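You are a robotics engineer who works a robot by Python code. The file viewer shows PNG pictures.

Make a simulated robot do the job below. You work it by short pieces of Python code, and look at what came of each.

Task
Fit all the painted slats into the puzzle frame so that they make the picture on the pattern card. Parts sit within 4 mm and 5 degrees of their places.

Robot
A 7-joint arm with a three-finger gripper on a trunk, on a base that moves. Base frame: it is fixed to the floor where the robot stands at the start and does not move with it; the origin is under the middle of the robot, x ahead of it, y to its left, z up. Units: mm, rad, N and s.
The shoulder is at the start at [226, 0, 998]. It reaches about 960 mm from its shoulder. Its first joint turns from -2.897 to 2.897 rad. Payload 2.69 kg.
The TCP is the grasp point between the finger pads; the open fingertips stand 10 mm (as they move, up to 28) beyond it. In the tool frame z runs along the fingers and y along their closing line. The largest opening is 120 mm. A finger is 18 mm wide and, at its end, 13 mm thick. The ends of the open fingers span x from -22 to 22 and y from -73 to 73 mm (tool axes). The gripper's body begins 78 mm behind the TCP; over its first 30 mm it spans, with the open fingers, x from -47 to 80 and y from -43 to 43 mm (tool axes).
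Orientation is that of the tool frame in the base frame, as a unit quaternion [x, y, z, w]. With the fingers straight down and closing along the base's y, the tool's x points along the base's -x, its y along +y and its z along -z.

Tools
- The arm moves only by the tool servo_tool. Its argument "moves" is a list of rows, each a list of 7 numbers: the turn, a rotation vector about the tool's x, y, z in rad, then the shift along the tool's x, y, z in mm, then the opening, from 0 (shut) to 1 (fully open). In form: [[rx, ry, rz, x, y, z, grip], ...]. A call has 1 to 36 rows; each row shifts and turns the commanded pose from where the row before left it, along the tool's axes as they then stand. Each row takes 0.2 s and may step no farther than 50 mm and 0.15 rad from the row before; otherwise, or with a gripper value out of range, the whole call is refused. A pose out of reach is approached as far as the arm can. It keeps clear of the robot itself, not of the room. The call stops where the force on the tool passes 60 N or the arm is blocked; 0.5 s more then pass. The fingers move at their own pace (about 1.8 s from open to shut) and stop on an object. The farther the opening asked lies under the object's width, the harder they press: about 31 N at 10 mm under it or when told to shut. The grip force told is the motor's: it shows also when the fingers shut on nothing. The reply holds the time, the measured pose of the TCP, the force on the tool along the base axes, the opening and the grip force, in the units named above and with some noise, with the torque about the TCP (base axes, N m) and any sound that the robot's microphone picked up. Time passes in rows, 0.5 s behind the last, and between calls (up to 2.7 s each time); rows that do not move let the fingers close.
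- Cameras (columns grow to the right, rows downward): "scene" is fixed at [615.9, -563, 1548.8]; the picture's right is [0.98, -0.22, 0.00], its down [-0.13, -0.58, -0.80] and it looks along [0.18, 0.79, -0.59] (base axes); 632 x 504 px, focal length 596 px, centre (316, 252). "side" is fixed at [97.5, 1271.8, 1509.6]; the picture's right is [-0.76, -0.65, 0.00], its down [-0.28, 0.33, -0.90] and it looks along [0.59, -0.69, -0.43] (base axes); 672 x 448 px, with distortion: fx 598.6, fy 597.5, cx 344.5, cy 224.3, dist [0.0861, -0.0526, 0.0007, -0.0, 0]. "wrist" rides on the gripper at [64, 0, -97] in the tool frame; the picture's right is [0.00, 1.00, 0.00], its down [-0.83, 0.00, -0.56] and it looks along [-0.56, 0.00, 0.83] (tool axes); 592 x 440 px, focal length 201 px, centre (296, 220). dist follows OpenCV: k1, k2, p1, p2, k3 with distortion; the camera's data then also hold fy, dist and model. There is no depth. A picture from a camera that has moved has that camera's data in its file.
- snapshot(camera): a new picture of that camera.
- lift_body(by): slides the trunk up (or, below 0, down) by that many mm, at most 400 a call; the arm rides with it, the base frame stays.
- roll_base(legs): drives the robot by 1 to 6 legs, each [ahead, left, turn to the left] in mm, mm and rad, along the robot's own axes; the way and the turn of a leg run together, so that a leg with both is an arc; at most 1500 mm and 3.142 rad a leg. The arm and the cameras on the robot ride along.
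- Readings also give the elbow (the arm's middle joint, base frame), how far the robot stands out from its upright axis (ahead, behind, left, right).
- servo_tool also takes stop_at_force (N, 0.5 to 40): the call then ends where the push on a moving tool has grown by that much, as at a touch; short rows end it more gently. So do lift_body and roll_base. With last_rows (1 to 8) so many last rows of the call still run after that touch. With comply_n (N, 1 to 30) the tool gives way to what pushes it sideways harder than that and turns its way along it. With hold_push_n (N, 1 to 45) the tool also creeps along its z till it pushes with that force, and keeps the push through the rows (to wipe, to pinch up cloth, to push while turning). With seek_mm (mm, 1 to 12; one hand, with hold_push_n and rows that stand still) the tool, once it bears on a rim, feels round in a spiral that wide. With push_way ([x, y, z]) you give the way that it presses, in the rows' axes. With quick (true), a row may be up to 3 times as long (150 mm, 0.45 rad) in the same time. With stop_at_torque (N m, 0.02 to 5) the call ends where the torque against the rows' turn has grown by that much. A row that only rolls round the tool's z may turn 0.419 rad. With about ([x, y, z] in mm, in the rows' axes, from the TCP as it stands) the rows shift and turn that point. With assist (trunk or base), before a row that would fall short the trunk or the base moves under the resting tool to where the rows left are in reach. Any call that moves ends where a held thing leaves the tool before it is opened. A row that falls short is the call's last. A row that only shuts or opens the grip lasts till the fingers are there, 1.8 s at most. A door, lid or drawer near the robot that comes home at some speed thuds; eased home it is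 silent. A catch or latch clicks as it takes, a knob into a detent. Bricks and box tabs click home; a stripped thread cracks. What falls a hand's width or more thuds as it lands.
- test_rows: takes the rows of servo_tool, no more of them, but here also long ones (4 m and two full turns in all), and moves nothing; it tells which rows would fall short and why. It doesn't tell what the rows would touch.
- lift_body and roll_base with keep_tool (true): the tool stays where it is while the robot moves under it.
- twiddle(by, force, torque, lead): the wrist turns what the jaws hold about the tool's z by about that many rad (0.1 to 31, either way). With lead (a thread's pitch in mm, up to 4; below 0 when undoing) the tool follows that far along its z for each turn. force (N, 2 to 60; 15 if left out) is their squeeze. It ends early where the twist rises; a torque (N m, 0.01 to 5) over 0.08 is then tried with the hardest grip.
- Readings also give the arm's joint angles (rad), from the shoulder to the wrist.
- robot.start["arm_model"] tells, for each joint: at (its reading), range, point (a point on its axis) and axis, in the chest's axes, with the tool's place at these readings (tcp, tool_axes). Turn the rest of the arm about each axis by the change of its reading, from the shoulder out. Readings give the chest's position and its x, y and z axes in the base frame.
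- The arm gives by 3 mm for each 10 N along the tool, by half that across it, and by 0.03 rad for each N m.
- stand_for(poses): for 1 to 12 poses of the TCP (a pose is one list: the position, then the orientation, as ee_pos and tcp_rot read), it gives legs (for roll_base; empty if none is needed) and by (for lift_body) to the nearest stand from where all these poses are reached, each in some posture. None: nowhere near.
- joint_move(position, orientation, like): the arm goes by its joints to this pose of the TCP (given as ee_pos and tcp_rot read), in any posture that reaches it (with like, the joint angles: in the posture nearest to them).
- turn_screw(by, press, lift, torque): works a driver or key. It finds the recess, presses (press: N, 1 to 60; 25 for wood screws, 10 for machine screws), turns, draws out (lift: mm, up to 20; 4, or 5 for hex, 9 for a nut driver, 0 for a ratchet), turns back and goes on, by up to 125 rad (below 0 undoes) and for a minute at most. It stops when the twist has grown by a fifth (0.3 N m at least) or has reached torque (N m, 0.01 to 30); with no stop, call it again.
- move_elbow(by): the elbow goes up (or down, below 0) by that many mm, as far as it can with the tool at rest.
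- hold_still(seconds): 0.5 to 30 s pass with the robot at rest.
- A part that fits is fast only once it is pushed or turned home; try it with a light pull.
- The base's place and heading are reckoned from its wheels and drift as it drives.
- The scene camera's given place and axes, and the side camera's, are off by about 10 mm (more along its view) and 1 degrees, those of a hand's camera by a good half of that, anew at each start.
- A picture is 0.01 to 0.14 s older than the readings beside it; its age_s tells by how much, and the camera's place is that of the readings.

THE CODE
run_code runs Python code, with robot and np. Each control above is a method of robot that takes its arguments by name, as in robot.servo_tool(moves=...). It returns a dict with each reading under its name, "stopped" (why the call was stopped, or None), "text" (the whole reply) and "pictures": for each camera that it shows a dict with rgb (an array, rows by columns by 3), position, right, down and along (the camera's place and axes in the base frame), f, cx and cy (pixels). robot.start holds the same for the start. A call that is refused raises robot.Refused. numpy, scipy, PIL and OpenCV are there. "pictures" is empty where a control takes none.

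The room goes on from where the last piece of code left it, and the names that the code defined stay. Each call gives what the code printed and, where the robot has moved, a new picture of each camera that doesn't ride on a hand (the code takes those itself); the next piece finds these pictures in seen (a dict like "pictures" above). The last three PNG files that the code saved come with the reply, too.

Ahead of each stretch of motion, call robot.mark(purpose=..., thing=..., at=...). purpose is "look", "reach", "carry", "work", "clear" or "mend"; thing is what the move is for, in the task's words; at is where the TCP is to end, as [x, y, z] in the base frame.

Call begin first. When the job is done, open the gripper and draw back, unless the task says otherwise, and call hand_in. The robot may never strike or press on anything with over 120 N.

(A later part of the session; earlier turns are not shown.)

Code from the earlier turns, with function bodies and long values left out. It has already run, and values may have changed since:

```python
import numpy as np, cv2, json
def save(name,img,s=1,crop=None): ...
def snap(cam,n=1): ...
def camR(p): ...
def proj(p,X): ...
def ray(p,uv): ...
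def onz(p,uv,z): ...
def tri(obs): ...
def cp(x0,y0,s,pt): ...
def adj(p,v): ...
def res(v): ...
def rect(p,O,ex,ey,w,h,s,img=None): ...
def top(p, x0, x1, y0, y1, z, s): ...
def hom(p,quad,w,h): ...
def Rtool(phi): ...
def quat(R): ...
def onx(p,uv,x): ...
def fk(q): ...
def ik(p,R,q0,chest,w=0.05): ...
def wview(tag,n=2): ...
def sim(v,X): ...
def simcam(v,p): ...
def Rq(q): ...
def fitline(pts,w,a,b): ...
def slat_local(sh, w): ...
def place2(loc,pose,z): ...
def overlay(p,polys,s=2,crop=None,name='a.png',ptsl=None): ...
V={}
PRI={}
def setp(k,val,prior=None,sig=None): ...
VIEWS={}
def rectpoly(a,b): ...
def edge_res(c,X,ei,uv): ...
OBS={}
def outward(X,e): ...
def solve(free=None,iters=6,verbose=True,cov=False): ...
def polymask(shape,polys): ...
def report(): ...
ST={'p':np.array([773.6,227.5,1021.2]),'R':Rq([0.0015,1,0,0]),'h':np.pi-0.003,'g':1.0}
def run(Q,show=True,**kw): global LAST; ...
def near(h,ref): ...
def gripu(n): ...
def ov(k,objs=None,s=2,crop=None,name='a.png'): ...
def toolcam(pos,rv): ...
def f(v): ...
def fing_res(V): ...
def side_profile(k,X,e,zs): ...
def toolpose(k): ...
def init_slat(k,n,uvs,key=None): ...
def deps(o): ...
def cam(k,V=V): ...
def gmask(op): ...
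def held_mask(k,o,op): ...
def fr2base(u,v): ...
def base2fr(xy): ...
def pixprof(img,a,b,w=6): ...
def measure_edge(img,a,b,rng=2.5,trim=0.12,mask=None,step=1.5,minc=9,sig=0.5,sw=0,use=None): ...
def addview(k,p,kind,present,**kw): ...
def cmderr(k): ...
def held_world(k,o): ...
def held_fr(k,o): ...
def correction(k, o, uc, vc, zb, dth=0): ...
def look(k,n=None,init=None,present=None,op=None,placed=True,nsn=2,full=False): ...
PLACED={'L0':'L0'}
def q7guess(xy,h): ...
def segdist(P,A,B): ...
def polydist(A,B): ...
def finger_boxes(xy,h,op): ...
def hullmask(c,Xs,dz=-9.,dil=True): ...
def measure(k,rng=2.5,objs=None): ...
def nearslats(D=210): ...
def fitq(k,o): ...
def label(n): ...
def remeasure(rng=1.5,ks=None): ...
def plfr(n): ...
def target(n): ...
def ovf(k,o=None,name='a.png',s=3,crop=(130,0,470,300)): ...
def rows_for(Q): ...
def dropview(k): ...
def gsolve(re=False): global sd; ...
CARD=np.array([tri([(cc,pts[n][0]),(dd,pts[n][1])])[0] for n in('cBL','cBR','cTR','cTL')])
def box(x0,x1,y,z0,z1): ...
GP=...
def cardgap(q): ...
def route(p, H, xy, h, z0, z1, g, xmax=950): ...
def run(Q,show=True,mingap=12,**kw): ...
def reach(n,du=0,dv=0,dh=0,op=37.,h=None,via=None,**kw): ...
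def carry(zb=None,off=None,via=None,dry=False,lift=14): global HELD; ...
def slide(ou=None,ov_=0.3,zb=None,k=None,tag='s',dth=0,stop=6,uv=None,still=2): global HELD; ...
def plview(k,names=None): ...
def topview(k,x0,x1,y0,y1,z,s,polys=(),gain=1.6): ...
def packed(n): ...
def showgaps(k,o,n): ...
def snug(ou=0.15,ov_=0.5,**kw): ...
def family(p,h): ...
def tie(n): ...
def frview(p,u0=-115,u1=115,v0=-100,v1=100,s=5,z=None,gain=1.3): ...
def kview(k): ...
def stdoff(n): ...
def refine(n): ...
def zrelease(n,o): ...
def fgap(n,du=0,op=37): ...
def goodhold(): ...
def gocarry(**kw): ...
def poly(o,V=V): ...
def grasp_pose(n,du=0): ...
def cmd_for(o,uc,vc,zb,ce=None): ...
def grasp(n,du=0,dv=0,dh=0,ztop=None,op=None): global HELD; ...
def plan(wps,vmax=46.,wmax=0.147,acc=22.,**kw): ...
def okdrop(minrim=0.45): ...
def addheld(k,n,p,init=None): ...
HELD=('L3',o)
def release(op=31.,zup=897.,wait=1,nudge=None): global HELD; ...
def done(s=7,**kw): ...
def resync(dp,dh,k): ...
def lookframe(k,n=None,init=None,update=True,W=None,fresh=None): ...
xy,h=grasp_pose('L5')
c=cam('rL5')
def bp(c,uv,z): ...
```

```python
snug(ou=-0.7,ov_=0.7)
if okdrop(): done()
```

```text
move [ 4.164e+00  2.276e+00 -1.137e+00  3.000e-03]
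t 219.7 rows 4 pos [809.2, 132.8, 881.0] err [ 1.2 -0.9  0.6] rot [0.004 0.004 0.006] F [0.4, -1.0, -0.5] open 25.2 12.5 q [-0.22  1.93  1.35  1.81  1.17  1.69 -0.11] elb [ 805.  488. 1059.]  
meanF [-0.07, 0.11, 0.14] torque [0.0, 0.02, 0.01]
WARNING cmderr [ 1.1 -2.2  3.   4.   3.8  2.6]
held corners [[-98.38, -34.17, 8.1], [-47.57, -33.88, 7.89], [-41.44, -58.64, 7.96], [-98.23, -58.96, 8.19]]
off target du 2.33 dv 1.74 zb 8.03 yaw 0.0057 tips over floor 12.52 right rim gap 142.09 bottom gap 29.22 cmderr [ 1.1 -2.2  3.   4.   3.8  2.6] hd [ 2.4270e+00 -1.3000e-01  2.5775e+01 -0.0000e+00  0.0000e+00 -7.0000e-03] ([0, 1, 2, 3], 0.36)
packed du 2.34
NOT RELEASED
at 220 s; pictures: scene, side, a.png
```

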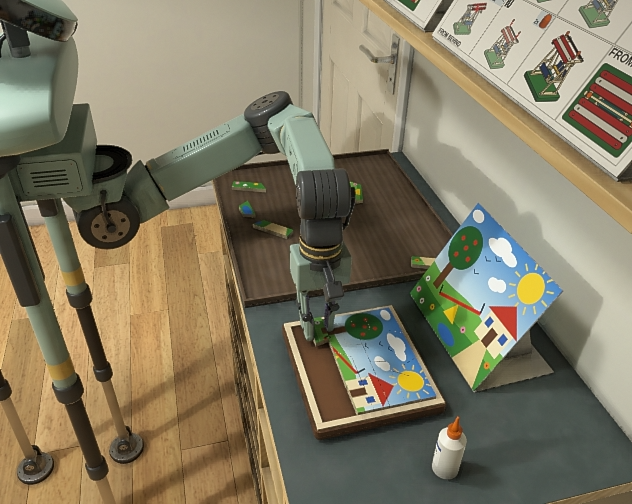

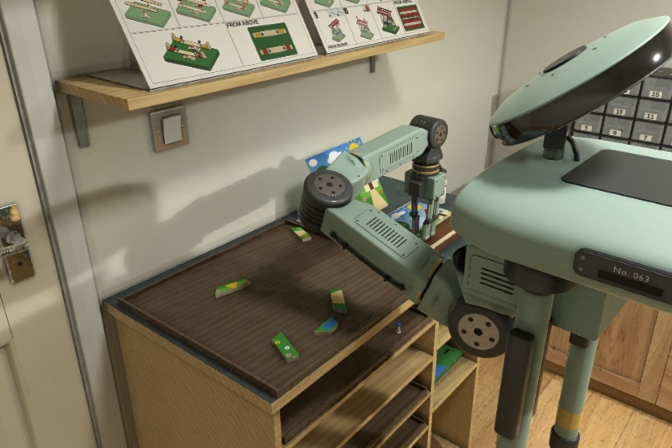

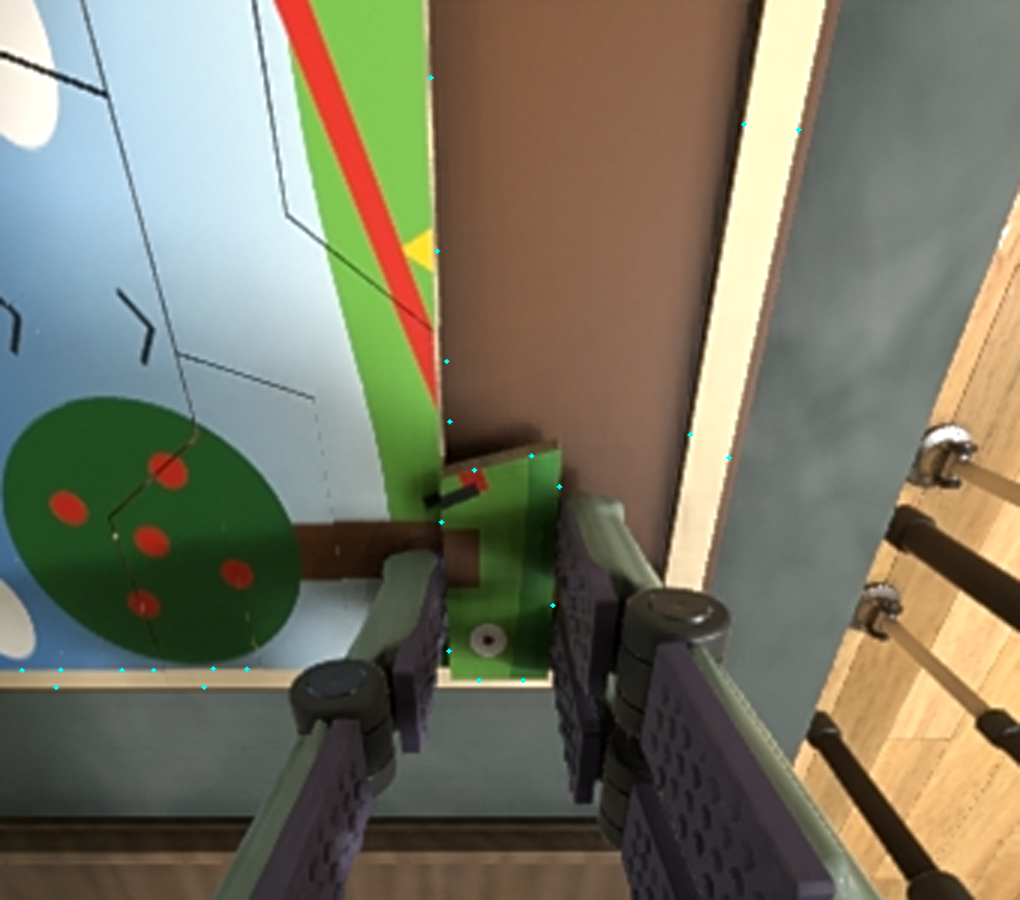

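```python
k='sL5'; print(V['cam'+k].round(3), V['camcL5'].round(3))
for kk in ('cL5','sL5'):
  for x in [x for x in OBS if x[0]==kk]:
    E,U,Wt=OBS[x]; print(x,E.tolist(),edge_res(cam(kk),poly(x[1]),E,U).round(2).tolist(),Wt.round(1).tolist())
for n in ['L3','M3','L4','M4','R4']: print(n,[base2fr(poly(('pl',n+kk)))[2:].round(1).tolist() for kk in ('dR4','cL5','sL5')])
```

```text
[-2.740e-01 -2.006e+00  1.356e+00 -0.000e+00 -1.000e-03 -1.000e-03] [-6.890e-01 -1.093e+00  8.330e-01 -1.000e-03  1.000e-03  0.000e+00]
('cL5', ('fo', '')) [0, 0, 2, 2, 3, 3] [-0.03, 0.03, 0.17, 0.14, 0.05, -0.01] [9.5, 9.5, 9.4, 9.4, 8.8, 8.8]
('cL5', ('fi', '')) [2, 2] [-0.12, -0.09] [9.5, 9.5]
('cL5', ('pl', 'L0cL5')) [0, 0, 3, 3] [0.01, -0.02, 0.05, -0.08] [8.6, 8.6, 7.4, 7.4]
('cL5', ('pl', 'M0cL5')) [0, 0] [-0.04, 0.03] [8.9, 8.9]
('cL5', ('pl', 'L1cL5')) [3, 3] [-0.06, 0.03] [7.2, 7.2]
('cL5', ('pl', 'L2cL5')) [3, 3] [-0.08, 0.03] [7.0, 7.0]
('cL5', ('pl', 'L4cL5')) [2, 2] [-0.23, -0.41] [2.5, 2.5]
('cL5', ('pl', 'M4cL5')) [2, 2] [-0.1, 0.28] [2.6, 2.6]
('sL5', ('fo', '')) [0, 0, 2, 2, 3, 3] [0.0, -0.01, -0.02, -0.02, -0.03, -0.0] [9.3, 9.3, 9.5, 9.5, 9.1, 9.1]
('sL5', ('fi', '')) [2, 2] [0.02, 0.04] [9.5, 9.5]
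('sL5', ('pl', 'L0sL5')) [0, 0, 3, 3] [0.21, 0.04, -0.0, -0.03] [5.3, 5.3, 7.4, 7.4]
('sL5', ('pl', 'L1sL5')) [3, 3] [-0.04, -0.0] [7.0, 7.0]
('sL5', ('pl', 'L2sL5')) [3, 3] [-0.04, 0.08] [7.1, 7.1]
('sL5', ('pl', 'L4sL5')) [2, 2] [0.36, 0.17] [1.1, 1.1]
('sL5', ('pl', 'M4sL5')) [2, 2] [-0.03, 0.31] [2.7, 2.7]
L3 [[[-34.3, -10.8], [-100.1, -10.8]], [[-34.3, -10.8], [-100.1, -10.8]], [[-34.3, -10.8], [-100.1, -10.8]]]
M3 [[[46.3, -11.5], [-34.4, -11.5]], [[46.3, -11.5], [-34.4, -11.5]], [[46.3, -11.5], [-34.4, -11.5]]]
L4 [[[-22.8, -35.6], [-99.5, -35.7]], [[-22.9, -36.4], [-99.5, -36.3]], [[-22.8, -36.2], [-99.5, -36.2]]]
M4 [[[48.6, -36.2], [-23.3, -35.8]], [[48.6, -35.9], [-23.3, -35.6]], [[48.6, -35.6], [-23.3, -35.2]]]
R4 [[[99.9, -35.3], [49.1, -34.9]], [[99.9, -35.2], [49.2, -35.0]], [[100.0, -35.1], [49.2, -35.0]]]
at 220 s; pictures: none, as the robot has not moved
```

```python
ovf('cL5',None,'b.png',6,(0,60,170,250)); ovf('sL5',None,'c.png',6,(0,60,170,250))
for kk in('cL5','sL5'): print(OBS[(kk,('fo',''))][1].round(2).tolist(), toolpose(kk)[0].round(2))
```

```text
[[87.7, 183.24], [24.72, 83.45], [385.66, 42.71], [366.09, 149.67], [190.83, 231.55], [139.67, 232.11]] [803.88 130.9  881.7 ]
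[[99.98, 186.65], [24.93, 59.85], [396.26, 43.27], [373.06, 152.59], [198.07, 229.09], [148.73, 229.18]] [809.1  131.57 883.42]
at 220 s; pictures: b.png, c.png
```

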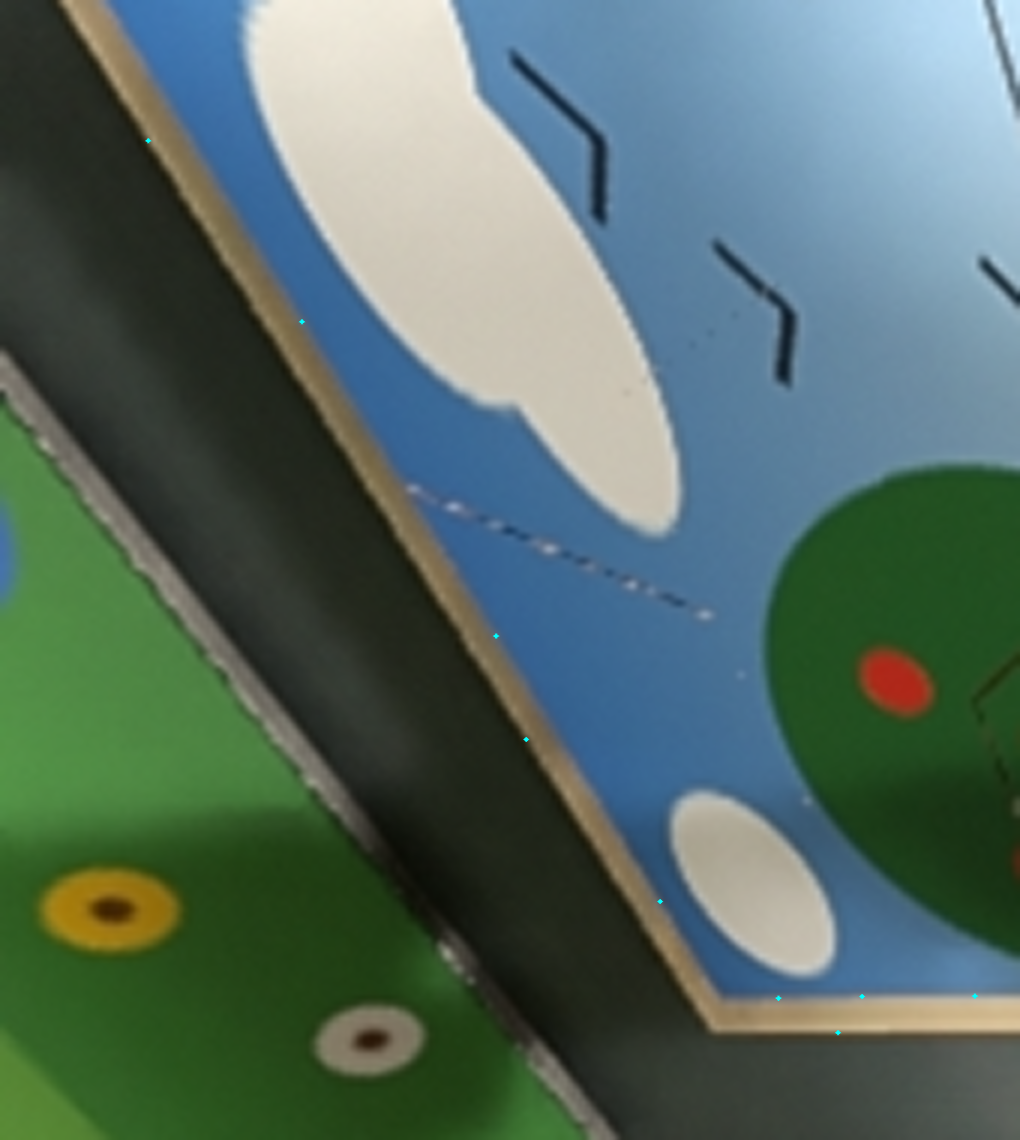

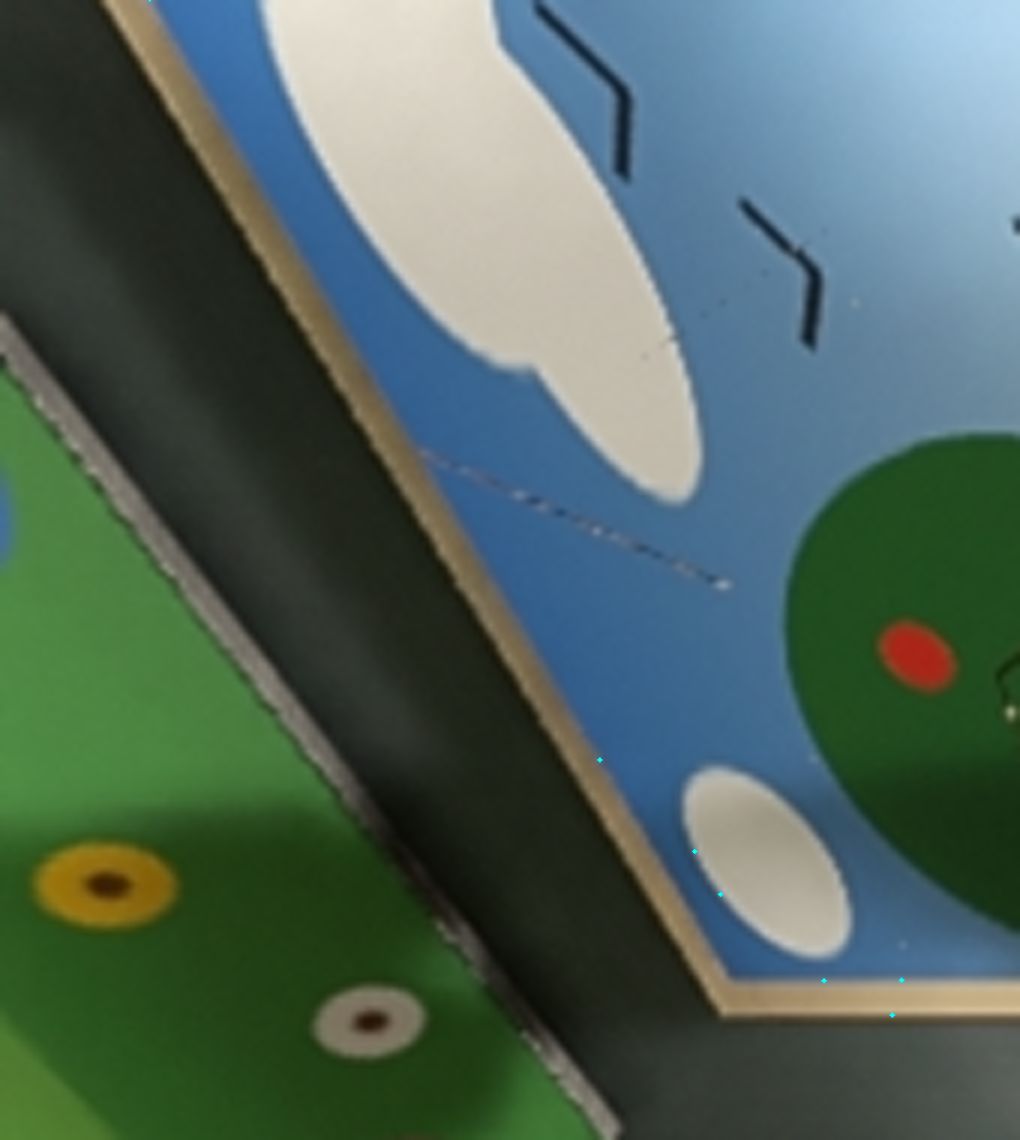

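```python
def fitframe(k,fresh=None,verbose=False):
    pk=['pl'+m for m,t in VIEWS[k]['present'].items() if t=='pl']; P0={p:V[p].copy() for p in pk}; res=[]
    for st,first in (('read',2.5),('cmd',2.0),('cmdlow',2.0),('read',4)):
        V['cam'+k][:]=0
        for p in pk: V[p][:]=P0[p]
        for x in [x for x in OBS if x[0]==k]: OBS.pop(x)
        if st!='read': V['cam'+k][:3]=np.array([0.2,-0.1,0. if st=='cmd' else -1.2])-cmderr(k)[:3]
        measure(k,first,[('fo','')]+([('fi','')] if first<3 else [])); solve(['cam'+k],verbose=False)
        measure(k,1.8); solve(['cam'+k],verbose=False)
        measure(k,1.3); solve(['cam'+k],verbose=False)
        sc=0
        for (kk,x),(E,U,Wt) in OBS.items():
            if kk==k: sc+=(np.exp(-(edge_res(cam(k),poly(x),E,U)/0.5)**2)*np.minimum(Wt/8,1)*(1.5 if x[0] in('fo','fi') else 1)).sum()
        sc-=0.25*np.sum((V['cam'+k][:3]/0.8)**2)+0.25*np.sum(((cmderr(k)[:3]-[0.2,-0.1,-0.3])/0.9)**2)
        res.append((sc,V['cam'+k].copy(),st,cmderr(k)[:3].round(1)))
    if verbose:
        for r in res: print(round(r[0],1),r[2],r[3])
    V['cam'+k][:]=max(res,key=lambda r:r[0])[1]
    for rng in(1.5,1.3):
        measure(k,rng)
        if fresh and rng>1.4: measure(k,3,[('pl',fresh+k)])
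        solve(['cam'+k]+pk,verbose=False)
    if np.abs(cmderr(k)[:3]).max()>2: print('WARNING cmderr',cmderr(k).round(1))
def lookframe(k,n=None,init=None,update=True,W=None,fresh=None):
    pres=plview(k); pres.update({m:'tr' for m in nearslats(260)})
    if fresh: PRI['pl'+fresh+k]=(V['pl'+fresh+k].copy(),np.array([1.5,1.5,.03]))
    W=W or wview(k,3); op=LAST['opening']; o=None
    if n: o=addheld(k,n,W,init); mask=held_mask(k,o,op)
    else: mask=gmask(op)
    addview(k,W,'wrist',pres,mask=mask)
    ut=base2fr(ST['p'])[0]; sk={}
    for m,t in pres.items():
        if t!='pl': continue
        s=[]; nm=m[:2]; r_=int(nm[1])
        if nm[0]=='L' and ut>-50: s+=[3]
        if nm[0]!='L': s+=[3]
        if r_>0: s+=[0]
        if nm[0]!='R' and {'L':'M','M':'R'}[nm[0]]+nm[1] in PLACED: s+=[1]
        sk[('pl',m)]=s
    VIEWS[k]['skip']=sk
    fitframe(k,fresh)
    if update:
        for m in PLACED: PLACED[m]=m+k
    return o
k='sL5'
for m in PLACED: V['pl'+m+k][:]=V['pl'+m+'cL5']
fitframe(k,verbose=True); n,o=HELD; showgaps(k,o,n); ovf(k,o,crop=(0,0,470,300),s=2.5 if False else 3)
```

```text
9.2 read [ 1.1 -2.2  3. ]
18.7 cmd [ 0.  -0.3  0.2]
18.6 cmdlow [ 0.  -0.2  0.2]
9.2 read [ 1.1 -2.2  3. ]
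held corners [[-100.39, -35.17, 5.36], [-49.58, -34.82, 5.14], [-43.42, -59.57, 5.26], [-100.21, -59.96, 5.5]]
off target du 0.34 dv 0.78 zb 5.32 yaw 0.0069 tips over floor 9.80 right rim gap 144.07 bottom gap 28.23 cmderr [ 0.1 -0.2  0.3  4.3  5.8  3.8] hd [ 2.4270e+00 -1.3000e-01  2.5775e+01 -0.0000e+00  0.0000e+00 -7.0000e-03] ([0, 1, 2, 3], 0.36)
packed du 0.34
at 220 s; pictures: a.png
```

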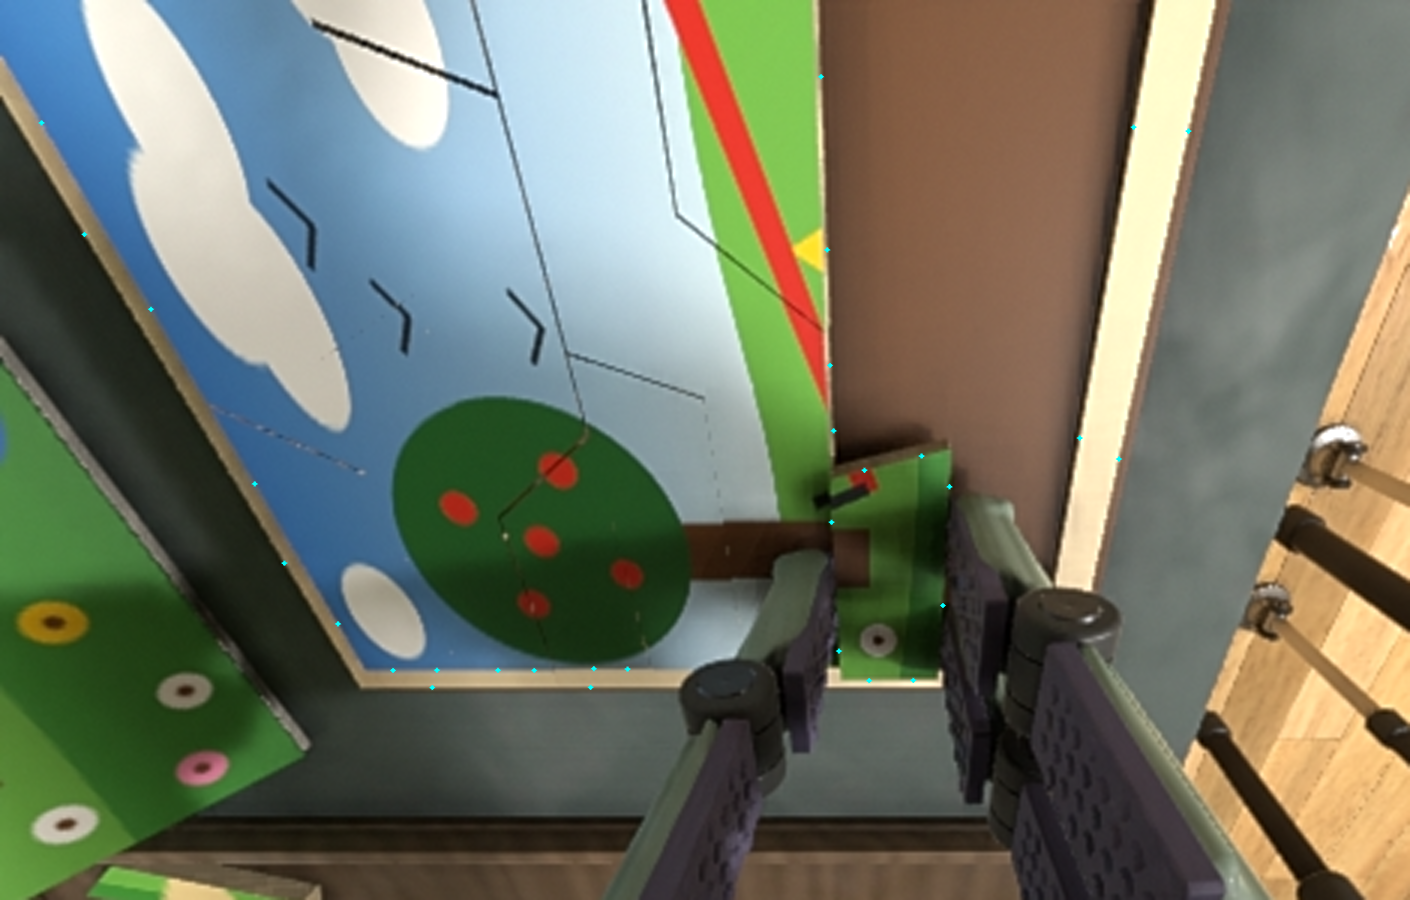

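```python
if okdrop(): done(nudge=(0.35,0,0))
```

```text
t 221.9 rows 8 pos [808.9, 132.2, 896.7] err [ 0.9 -1.2 -0.3] rot [0.003 0.003 0.006] F [0.0, 0.0, -0.4] open 31.1 0.2 q [-0.22  1.95  1.33  1.78  1.14  1.71 -0.1 ] elb [ 801.  485. 1068.]  
placed [[-99.66, -35.6], [-48.84, -35.55], [-42.83, -60.33], [-99.62, -60.39]] ([1, 2, 3], 0.27) half [100.64  88.19]
n 3086 med|r| 0.074 p90 0.268
w 24.788 rowlen 199.42 fdim [220.34 195.46 201.29 176.38] fr [857.6525  59.2086  -1.5422] zrim 844.13 ztray 833.19 zpl 849.70 t 9.8
at 222 s; pictures: scene, side, b.png
```

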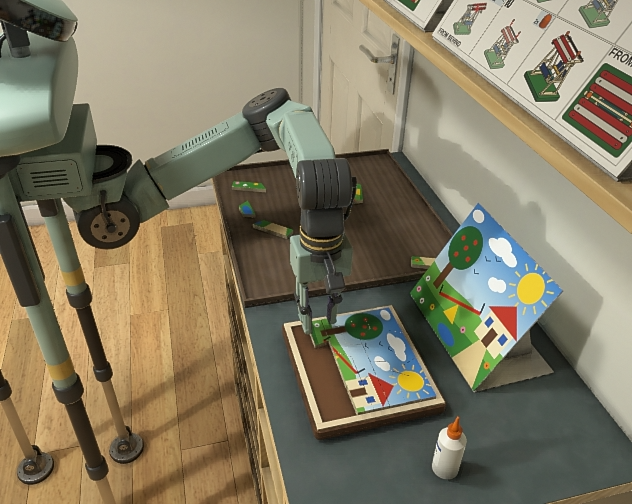

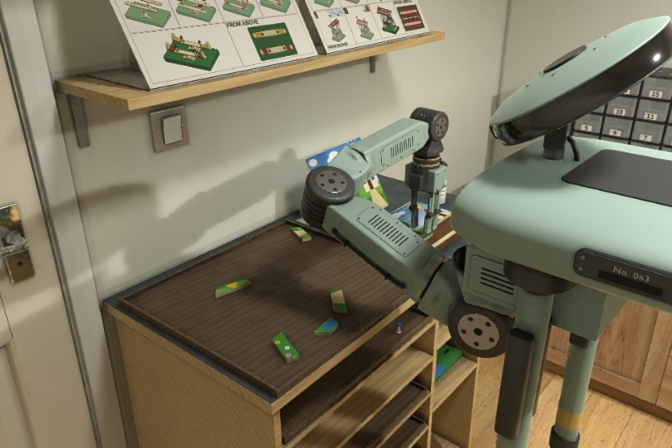

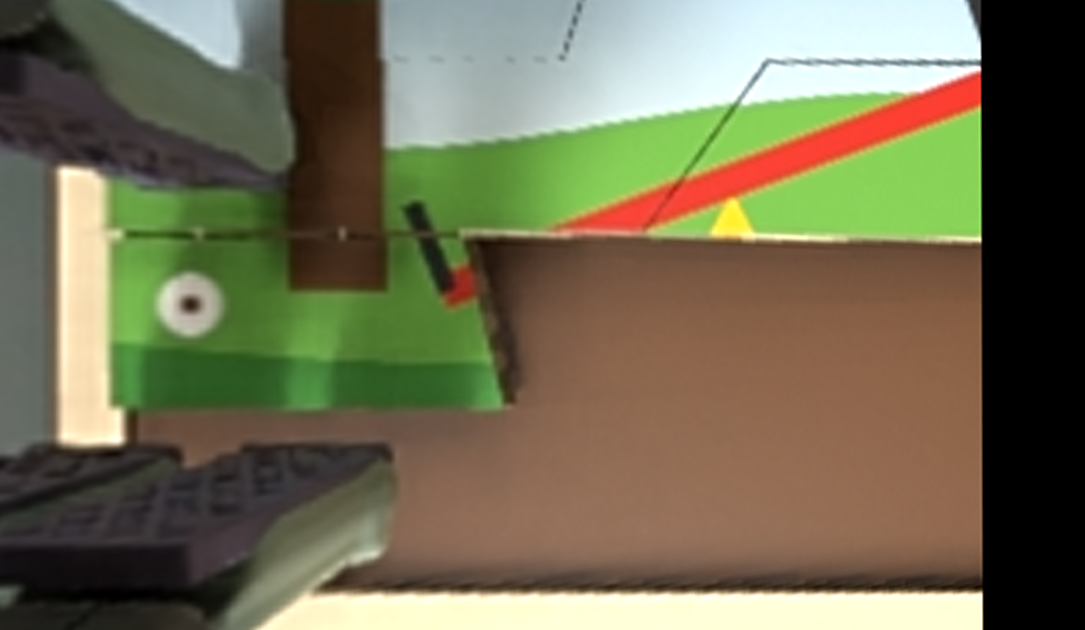

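```python
print(fgap('M5')); reach('M5',h=np.radians(431)); refine('M5')
```

```text
(np.float64(176.4), 'L6')
t 227.0 rows 23 pos [1005.2, 571.0, 878.3] err [-0.8  1.2 -1. ] rot [-0.001  0.002  0.   ] F [-0.8, -0.8, 1.0] open 36.0 0.0 q [-1.02  1.97  1.52  1.48  1.18  1.66 -1.85] elb [ 675.  711. 1068.]  
fit ([0, 1, 2, 3], 0.28) cmderr [-1.5  1.2 -1.1 -3.   1.1 -0.3] camd [0.3 0.2 1. ]
n 3070 med|r| 0.072 p90 0.26
w 24.790 rowlen 199.42 fdim [220.34 195.46 201.29 176.38] fr [857.6517  59.2052  -1.5421] zrim 844.12 ztray 833.18 zpl 849.69 t 11.9
M5 [-40.98  44.9   31.06 -34.98] ([0, 1, 2, 3], 0.26) [-1.5  1.1 -1.1 -3.   1.  -0.2]
at 227 s; pictures: scene, side, a.png
```

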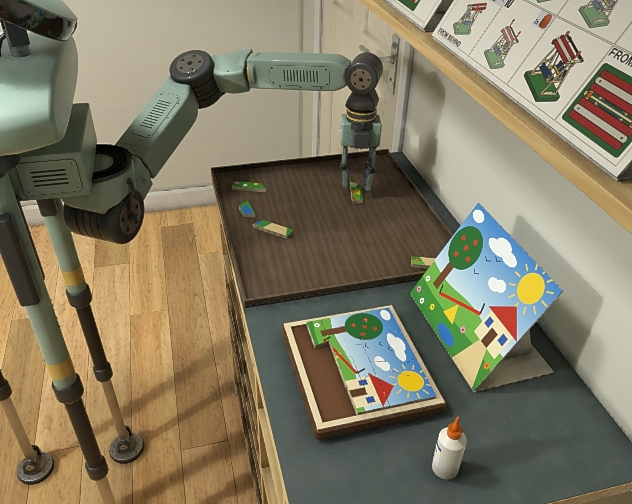

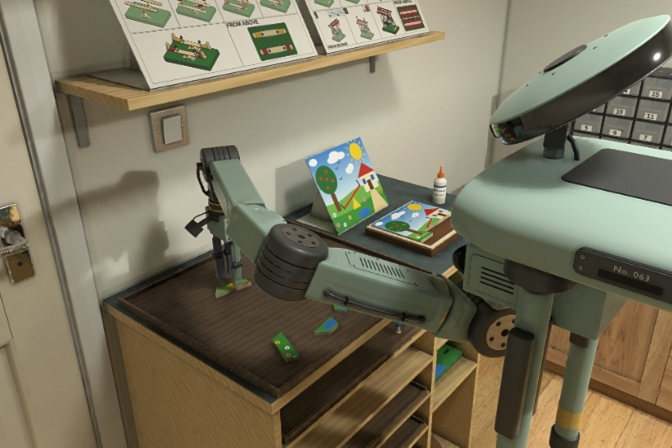

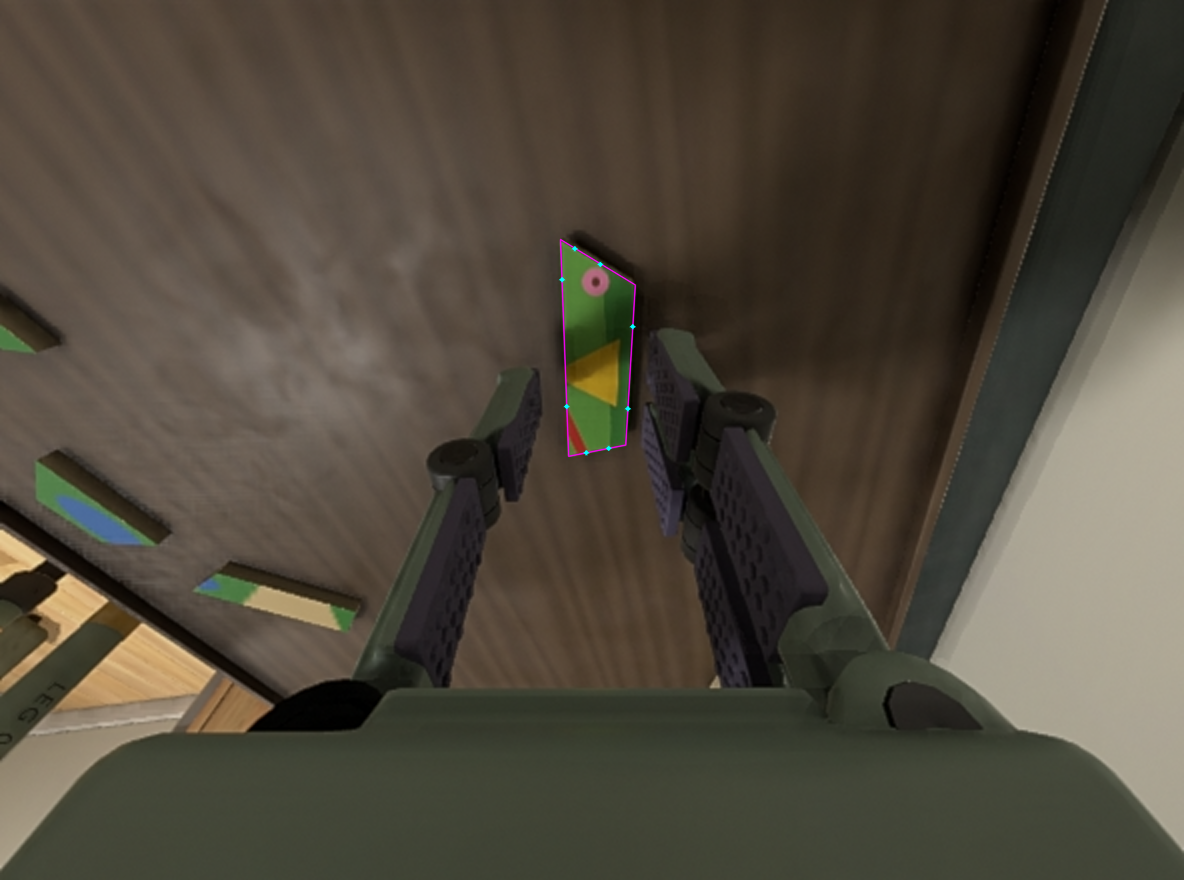

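```python
grasp('M5'); gocarry()
```

```text
t 229.0 rows 6 pos [1006.9, 569.9, 860.0] err [-0.6  1.3 -0.2] rot [-0.001  0.002  0.   ] F [0.7, -0.1, -0.4] open 24.6 12.6 q [-1.01  1.95  1.54  1.5   1.19  1.63 -1.86] elb [ 679.  714. 1061.]  
held [ 2.4200e+00 -1.2700e-01  2.6335e+01 -0.0000e+00  2.0000e-03 -4.0000e-03] ([0, 1, 2, 3], 0.09) cmderr [-2.3  0.4 -1.2 -2.2  1.8 -2.5] ztop by tray 25.79
n 3078 med|r| 0.071 p90 0.259
w 24.790 rowlen 199.42 fdim [220.34 195.46 201.29 176.38] fr [857.6515  59.2053  -1.5421] zrim 844.12 ztray 833.17 zpl 849.68 t 12.2
fused [ 2.443e+00 -1.280e-01  2.627e+01 -0.000e+00  2.000e-03 -4.000e-03]
t 234.5 rows 26 pos [806.6, 63.3, 881.4] err [ 1.1 -0.8 -0.2] rot [-0.001 -0.001  0.006] F [0.4, 0.4, 0.5] open 24.6 11.9 q [-0.    1.86  1.35  1.63  1.26  1.76 -0.14] elb [ 816.  417. 1039.]  
held corners [[-44.3, -39.03, 5.42], [41.57, -38.69, 5.54], [27.81, -63.53, 5.5], [-38.21, -63.79, 5.41]]
off target du 4.57 dv -3.11 zb 5.47 yaw 0.0039 tips over floor 10.44 right rim gap 59.08 bottom gap 24.40 cmderr [ 0.6 -0.7 -0.2  1.  -0.8  3.8] hd [ 2.441e+00 -1.360e-01  2.627e+01 -0.000e+00  2.000e-03 -4.000e-03] ([0, 1, 3], 0.36)
packed du 5.61
at 235 s; pictures: scene, side, c.png, a.png
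```

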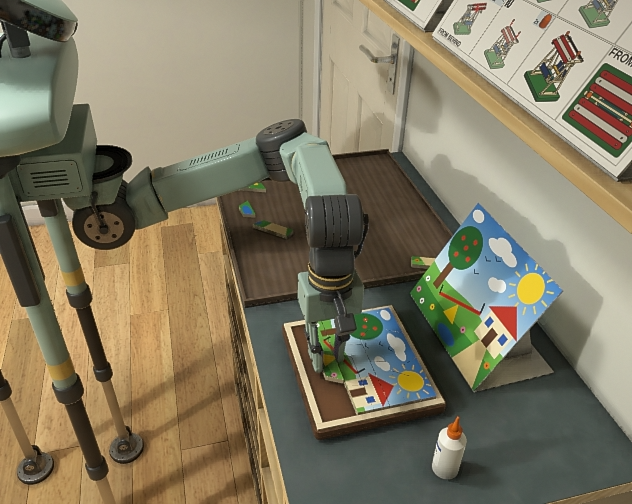

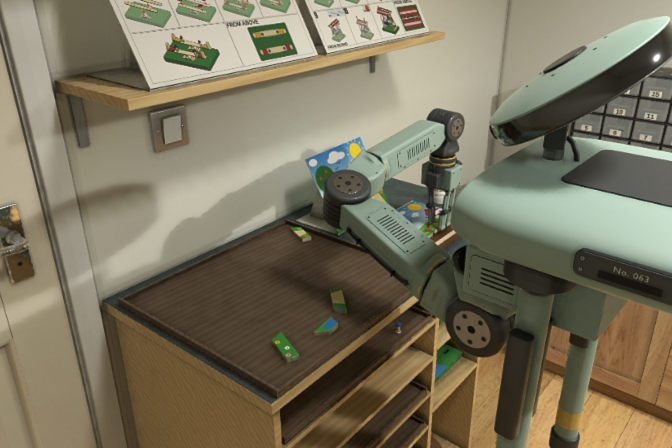

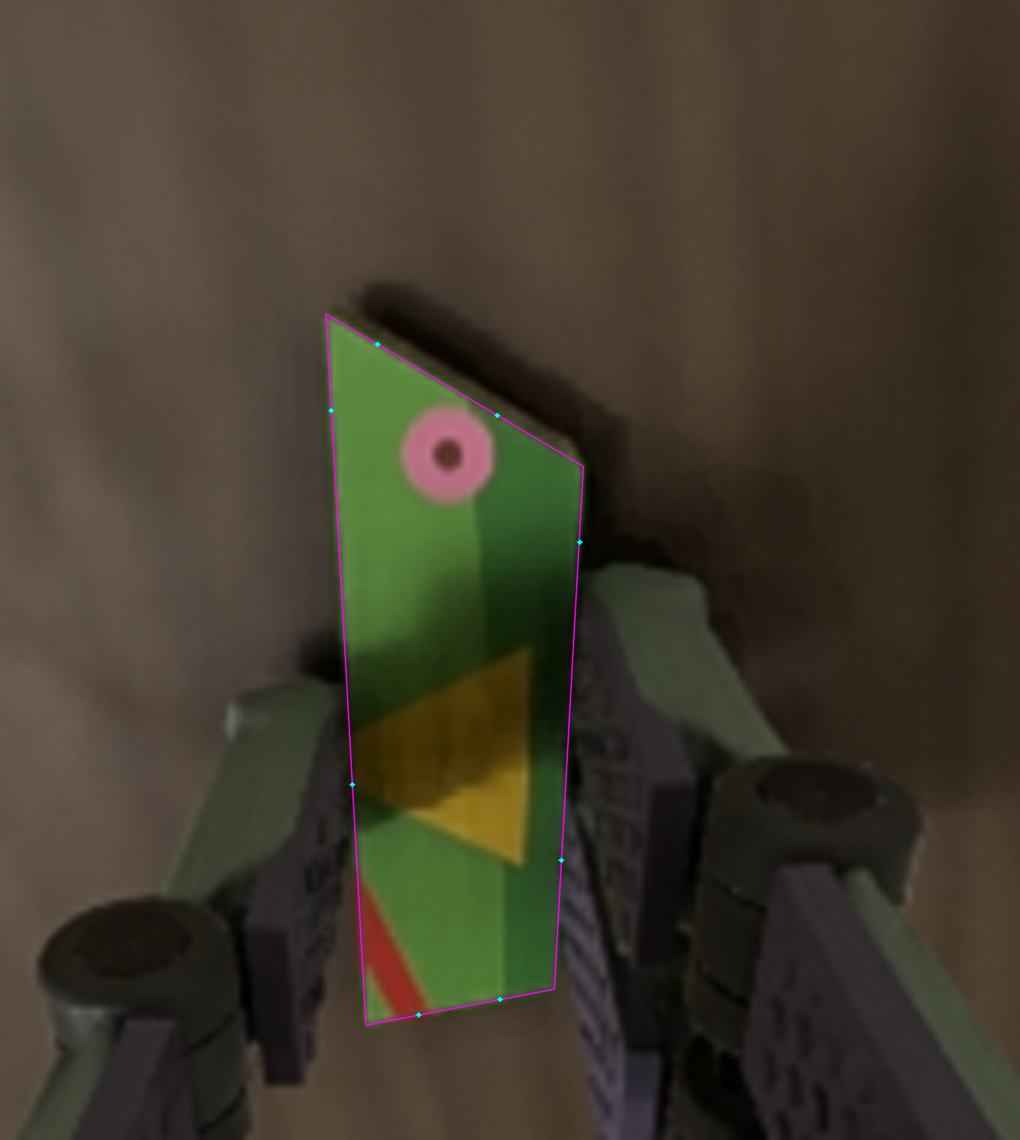

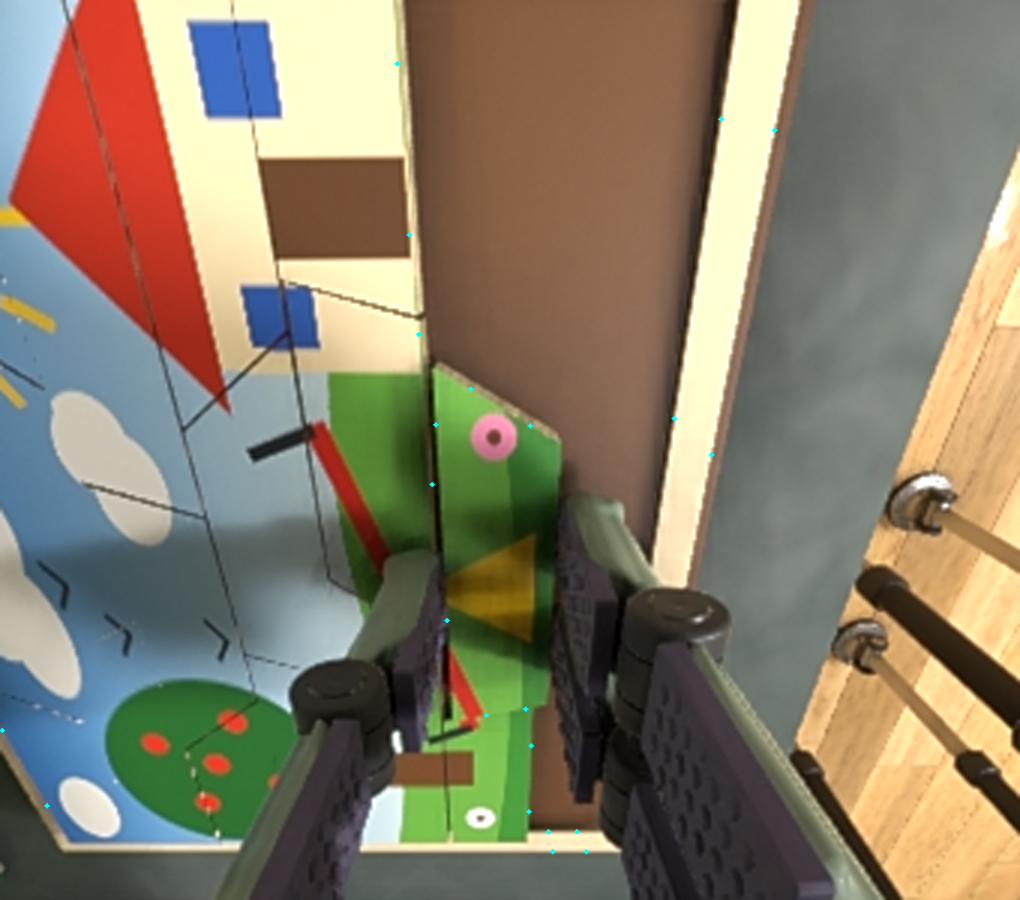

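```python
snug(ou=-0.5,ov_=0.7)
if okdrop(): done()
```

```text
move [ 3.667e+00  5.216e+00 -7.850e-01 -4.000e-03]
t 235.5 rows 4 pos [810.6, 68.7, 882.3] err [ 1.5 -0.6  1.5] rot [-0.001 -0.001  0.01 ] F [0.9, 0.3, 0.1] open 24.6 11.4 q [-0.02  1.86  1.35  1.63  1.26  1.76 -0.14] elb [ 814.  422. 1038.]  
meanF [0.03, -0.23, -0.17] torque [-0.05, 0.01, -0.03]
held corners [[-49.96, -35.05, 5.36], [35.91, -34.64, 5.46], [22.17, -59.5, 5.43], [-43.85, -59.81, 5.35]]
off target du -1.05 dv 0.90 zb 5.40 yaw 0.0048 tips over floor 10.37 right rim gap 64.74 bottom gap 28.38 cmderr [ 0.8 -0.1  0.5  1.3 -0.6  8.5] hd [ 2.441e+00 -1.240e-01  2.627e+01 -0.000e+00  2.000e-03 -4.000e-03] ([0, 1, 2, 3], 0.39)
packed du -0.04
t 237.1 rows 5 pos [811.2, 70.3, 898.5] err [2.1 1.  1.5] rot [ 0.001 -0.001  0.005] F [-0.2, -0.2, 0.6] open 31.3 0.0 q [-0.02  1.88  1.33  1.61  1.24  1.78 -0.12] elb [ 811.  419. 1045.]  
placed [[-49.81, -34.85], [36.06, -34.35], [22.35, -59.22], [-43.67, -59.6]] ([1, 2], 0.24) half [100.64  88.19]
n 3162 med|r| 0.07 p90 0.261
w 24.790 rowlen 199.42 fdim [220.34 195.45 201.29 176.39] fr [857.6485  59.2031  -1.5422] zrim 844.13 ztray 833.18 zpl 849.69 t 13.1
at 237 s; pictures: scene, side, a.png, b.png
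```

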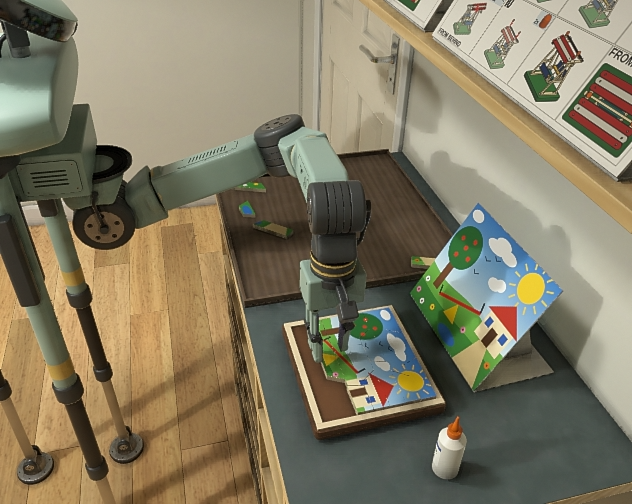

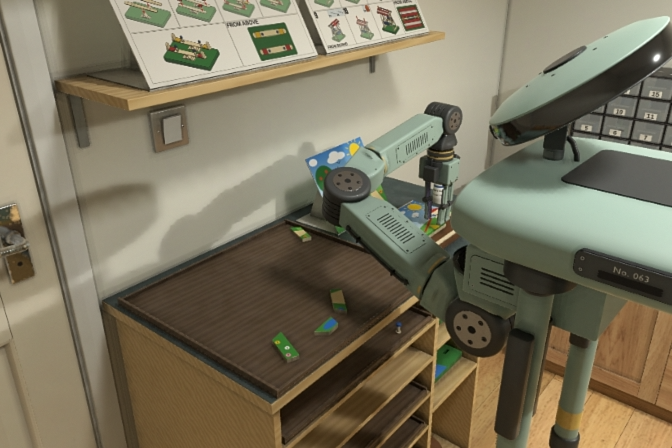

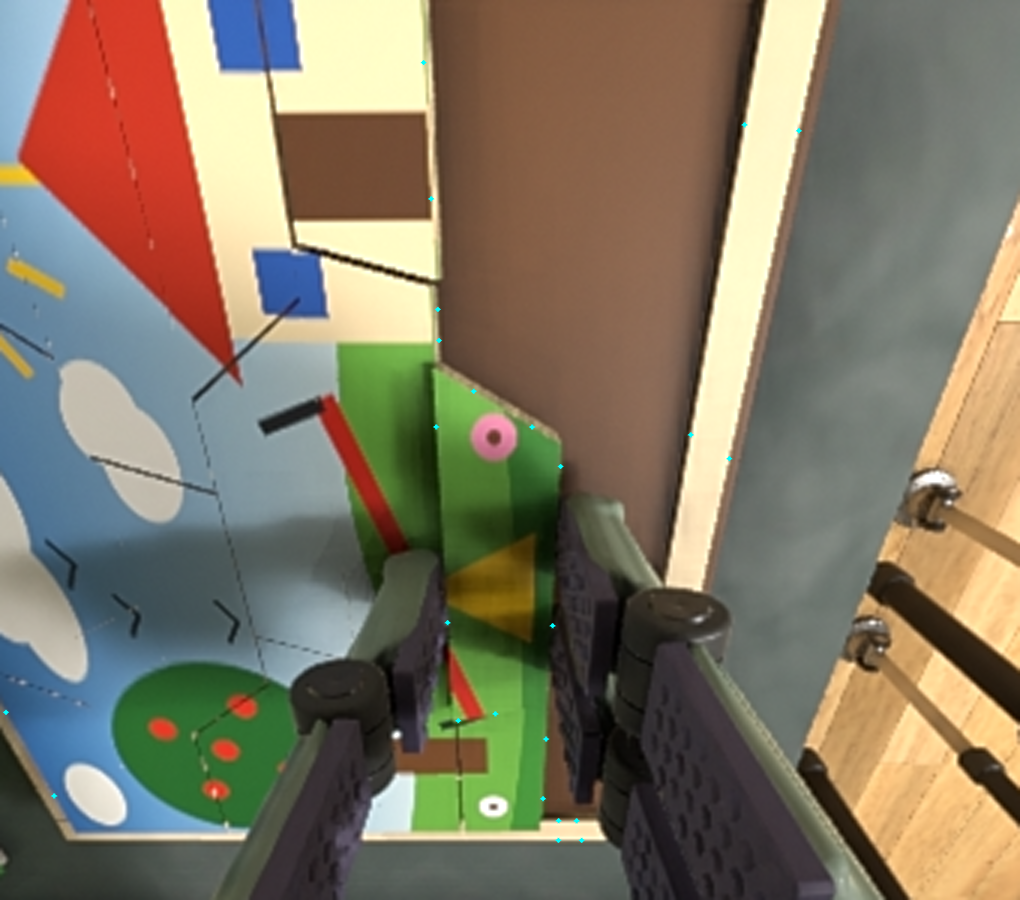

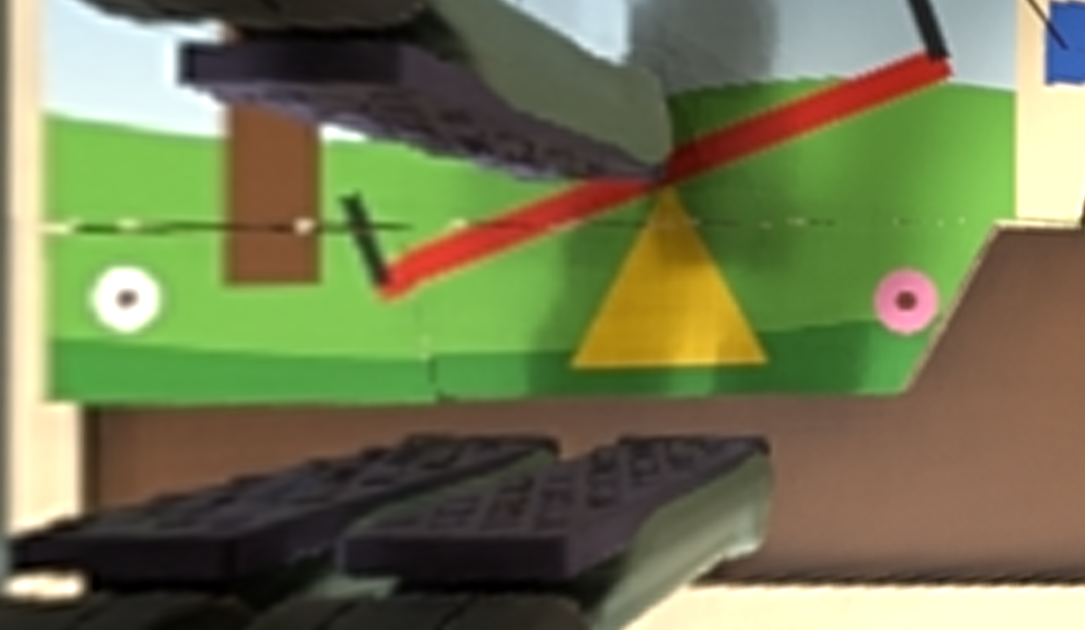

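```python
print(V['trR5'],V['shR5'],[ (k,fitq(k,('tr','R5')),np.linalg.norm(cam(k)['position']-np.r_[V['trR5'][:2],833]).round()) for k in VIEWS if (k,('tr','R5')) in OBS])
for du in (0,5,10,14):
    xy,h=grasp_pose('R5',du); print(du,xy.round(1),np.degrees(h).round(1),[round(cardgap(np.r_[xy,z,h,0.26]),1) for z in (859,880,900)],np.array(finger_boxes(xy,h,31)).reshape(-1,2)[:,1].min().round(1))
```

```text
[1072.86245333  288.25582574    2.78354521] [-27.84056369  34.75689614  34.76690871 -41.68324214] [('W1', ([0, 1, 2, 3], 1.46), np.float64(512.0)), ('W2', ([0, 1, 2, 3], 0.2), np.float64(466.0)), ('rM0', ([0, 1, 2, 3], 0.12), np.float64(178.0)), ('gM0', ([0, 1, 2, 3], 0.11), np.float64(164.0)), ('cL1', ([0, 1, 2], 0.35), np.float64(318.0)), ('sL1', ([0, 1, 2], 0.29), np.float64(316.0)), ('dL1', ([0, 1, 2], 0.2), np.float64(324.0)), ('cL2', ([0, 1, 2], 0.2), np.float64(325.0)), ('sL2', ([0, 1, 2], 0.24), np.float64(320.0)), ('dL2', ([0, 1, 2], 0.22), np.float64(328.0)), ('rR3', ([0, 1, 2, 3], 0.19), np.float64(148.0)), ('gR3', ([1, 2, 3], 0.11), np.float64(129.0)), ('rL4', ([0, 1, 2, 3], 0.18), np.float64(260.0)), ('gL4', ([0, 1, 2, 3], 0.15), np.float64(253.0))]
0 [1069.6  289.5] 159.5 [np.float64(9.2), np.float64(9.2), np.float64(9.4)] 258.7
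5 [1064.9  291.2] 159.5 [np.float64(11.4), np.float64(11.3), np.float64(11.3)] 260.4
10 [1060.3  293. ] 159.5 [np.float64(13.4), np.float64(13.5), np.float64(14.3)] 262.2
14 [1056.5  294.4] 159.5 [np.float64(15.2), np.float64(15.1), np.float64(17.2)] 263.6
at 237 s; pictures: none, as the robot has not moved
```

```python
print(CARD.round(1)); print(GP.min(0),GP.max(0),len(GP))
xy,h=grasp_pose('R5',10); fb=finger_boxes(xy,h,31)
ims=[topview(k,1010,1130,235,345,824.5,5,polys=list(fb)) for k in ('rR3','gM0')]
save('a.png',np.hstack(ims))
for k in('rR3','gM0'): print(k,cam(k)['position'].round())
save('b.png',np.hstack([np.clip(VIEWS[k]['p']['rgb']*1.4,0,255).astype(np.uint8) for k in('rR3','gM0')]))
```

```text
[[1006.6  215.9  823.9]
 [1021.6  -21.5  822.5]
 [1125.1  -17.7 1006. ]
 [1111.7  224.7 1004.7]]
[ -50.88196858  -51.70230079 -220.        ] [95.         51.71973688 30.        ] 648
rR3 [1056.  321.  976.]
gM0 [971. 325. 956.]
at 237 s; pictures: a.png, b.png
```

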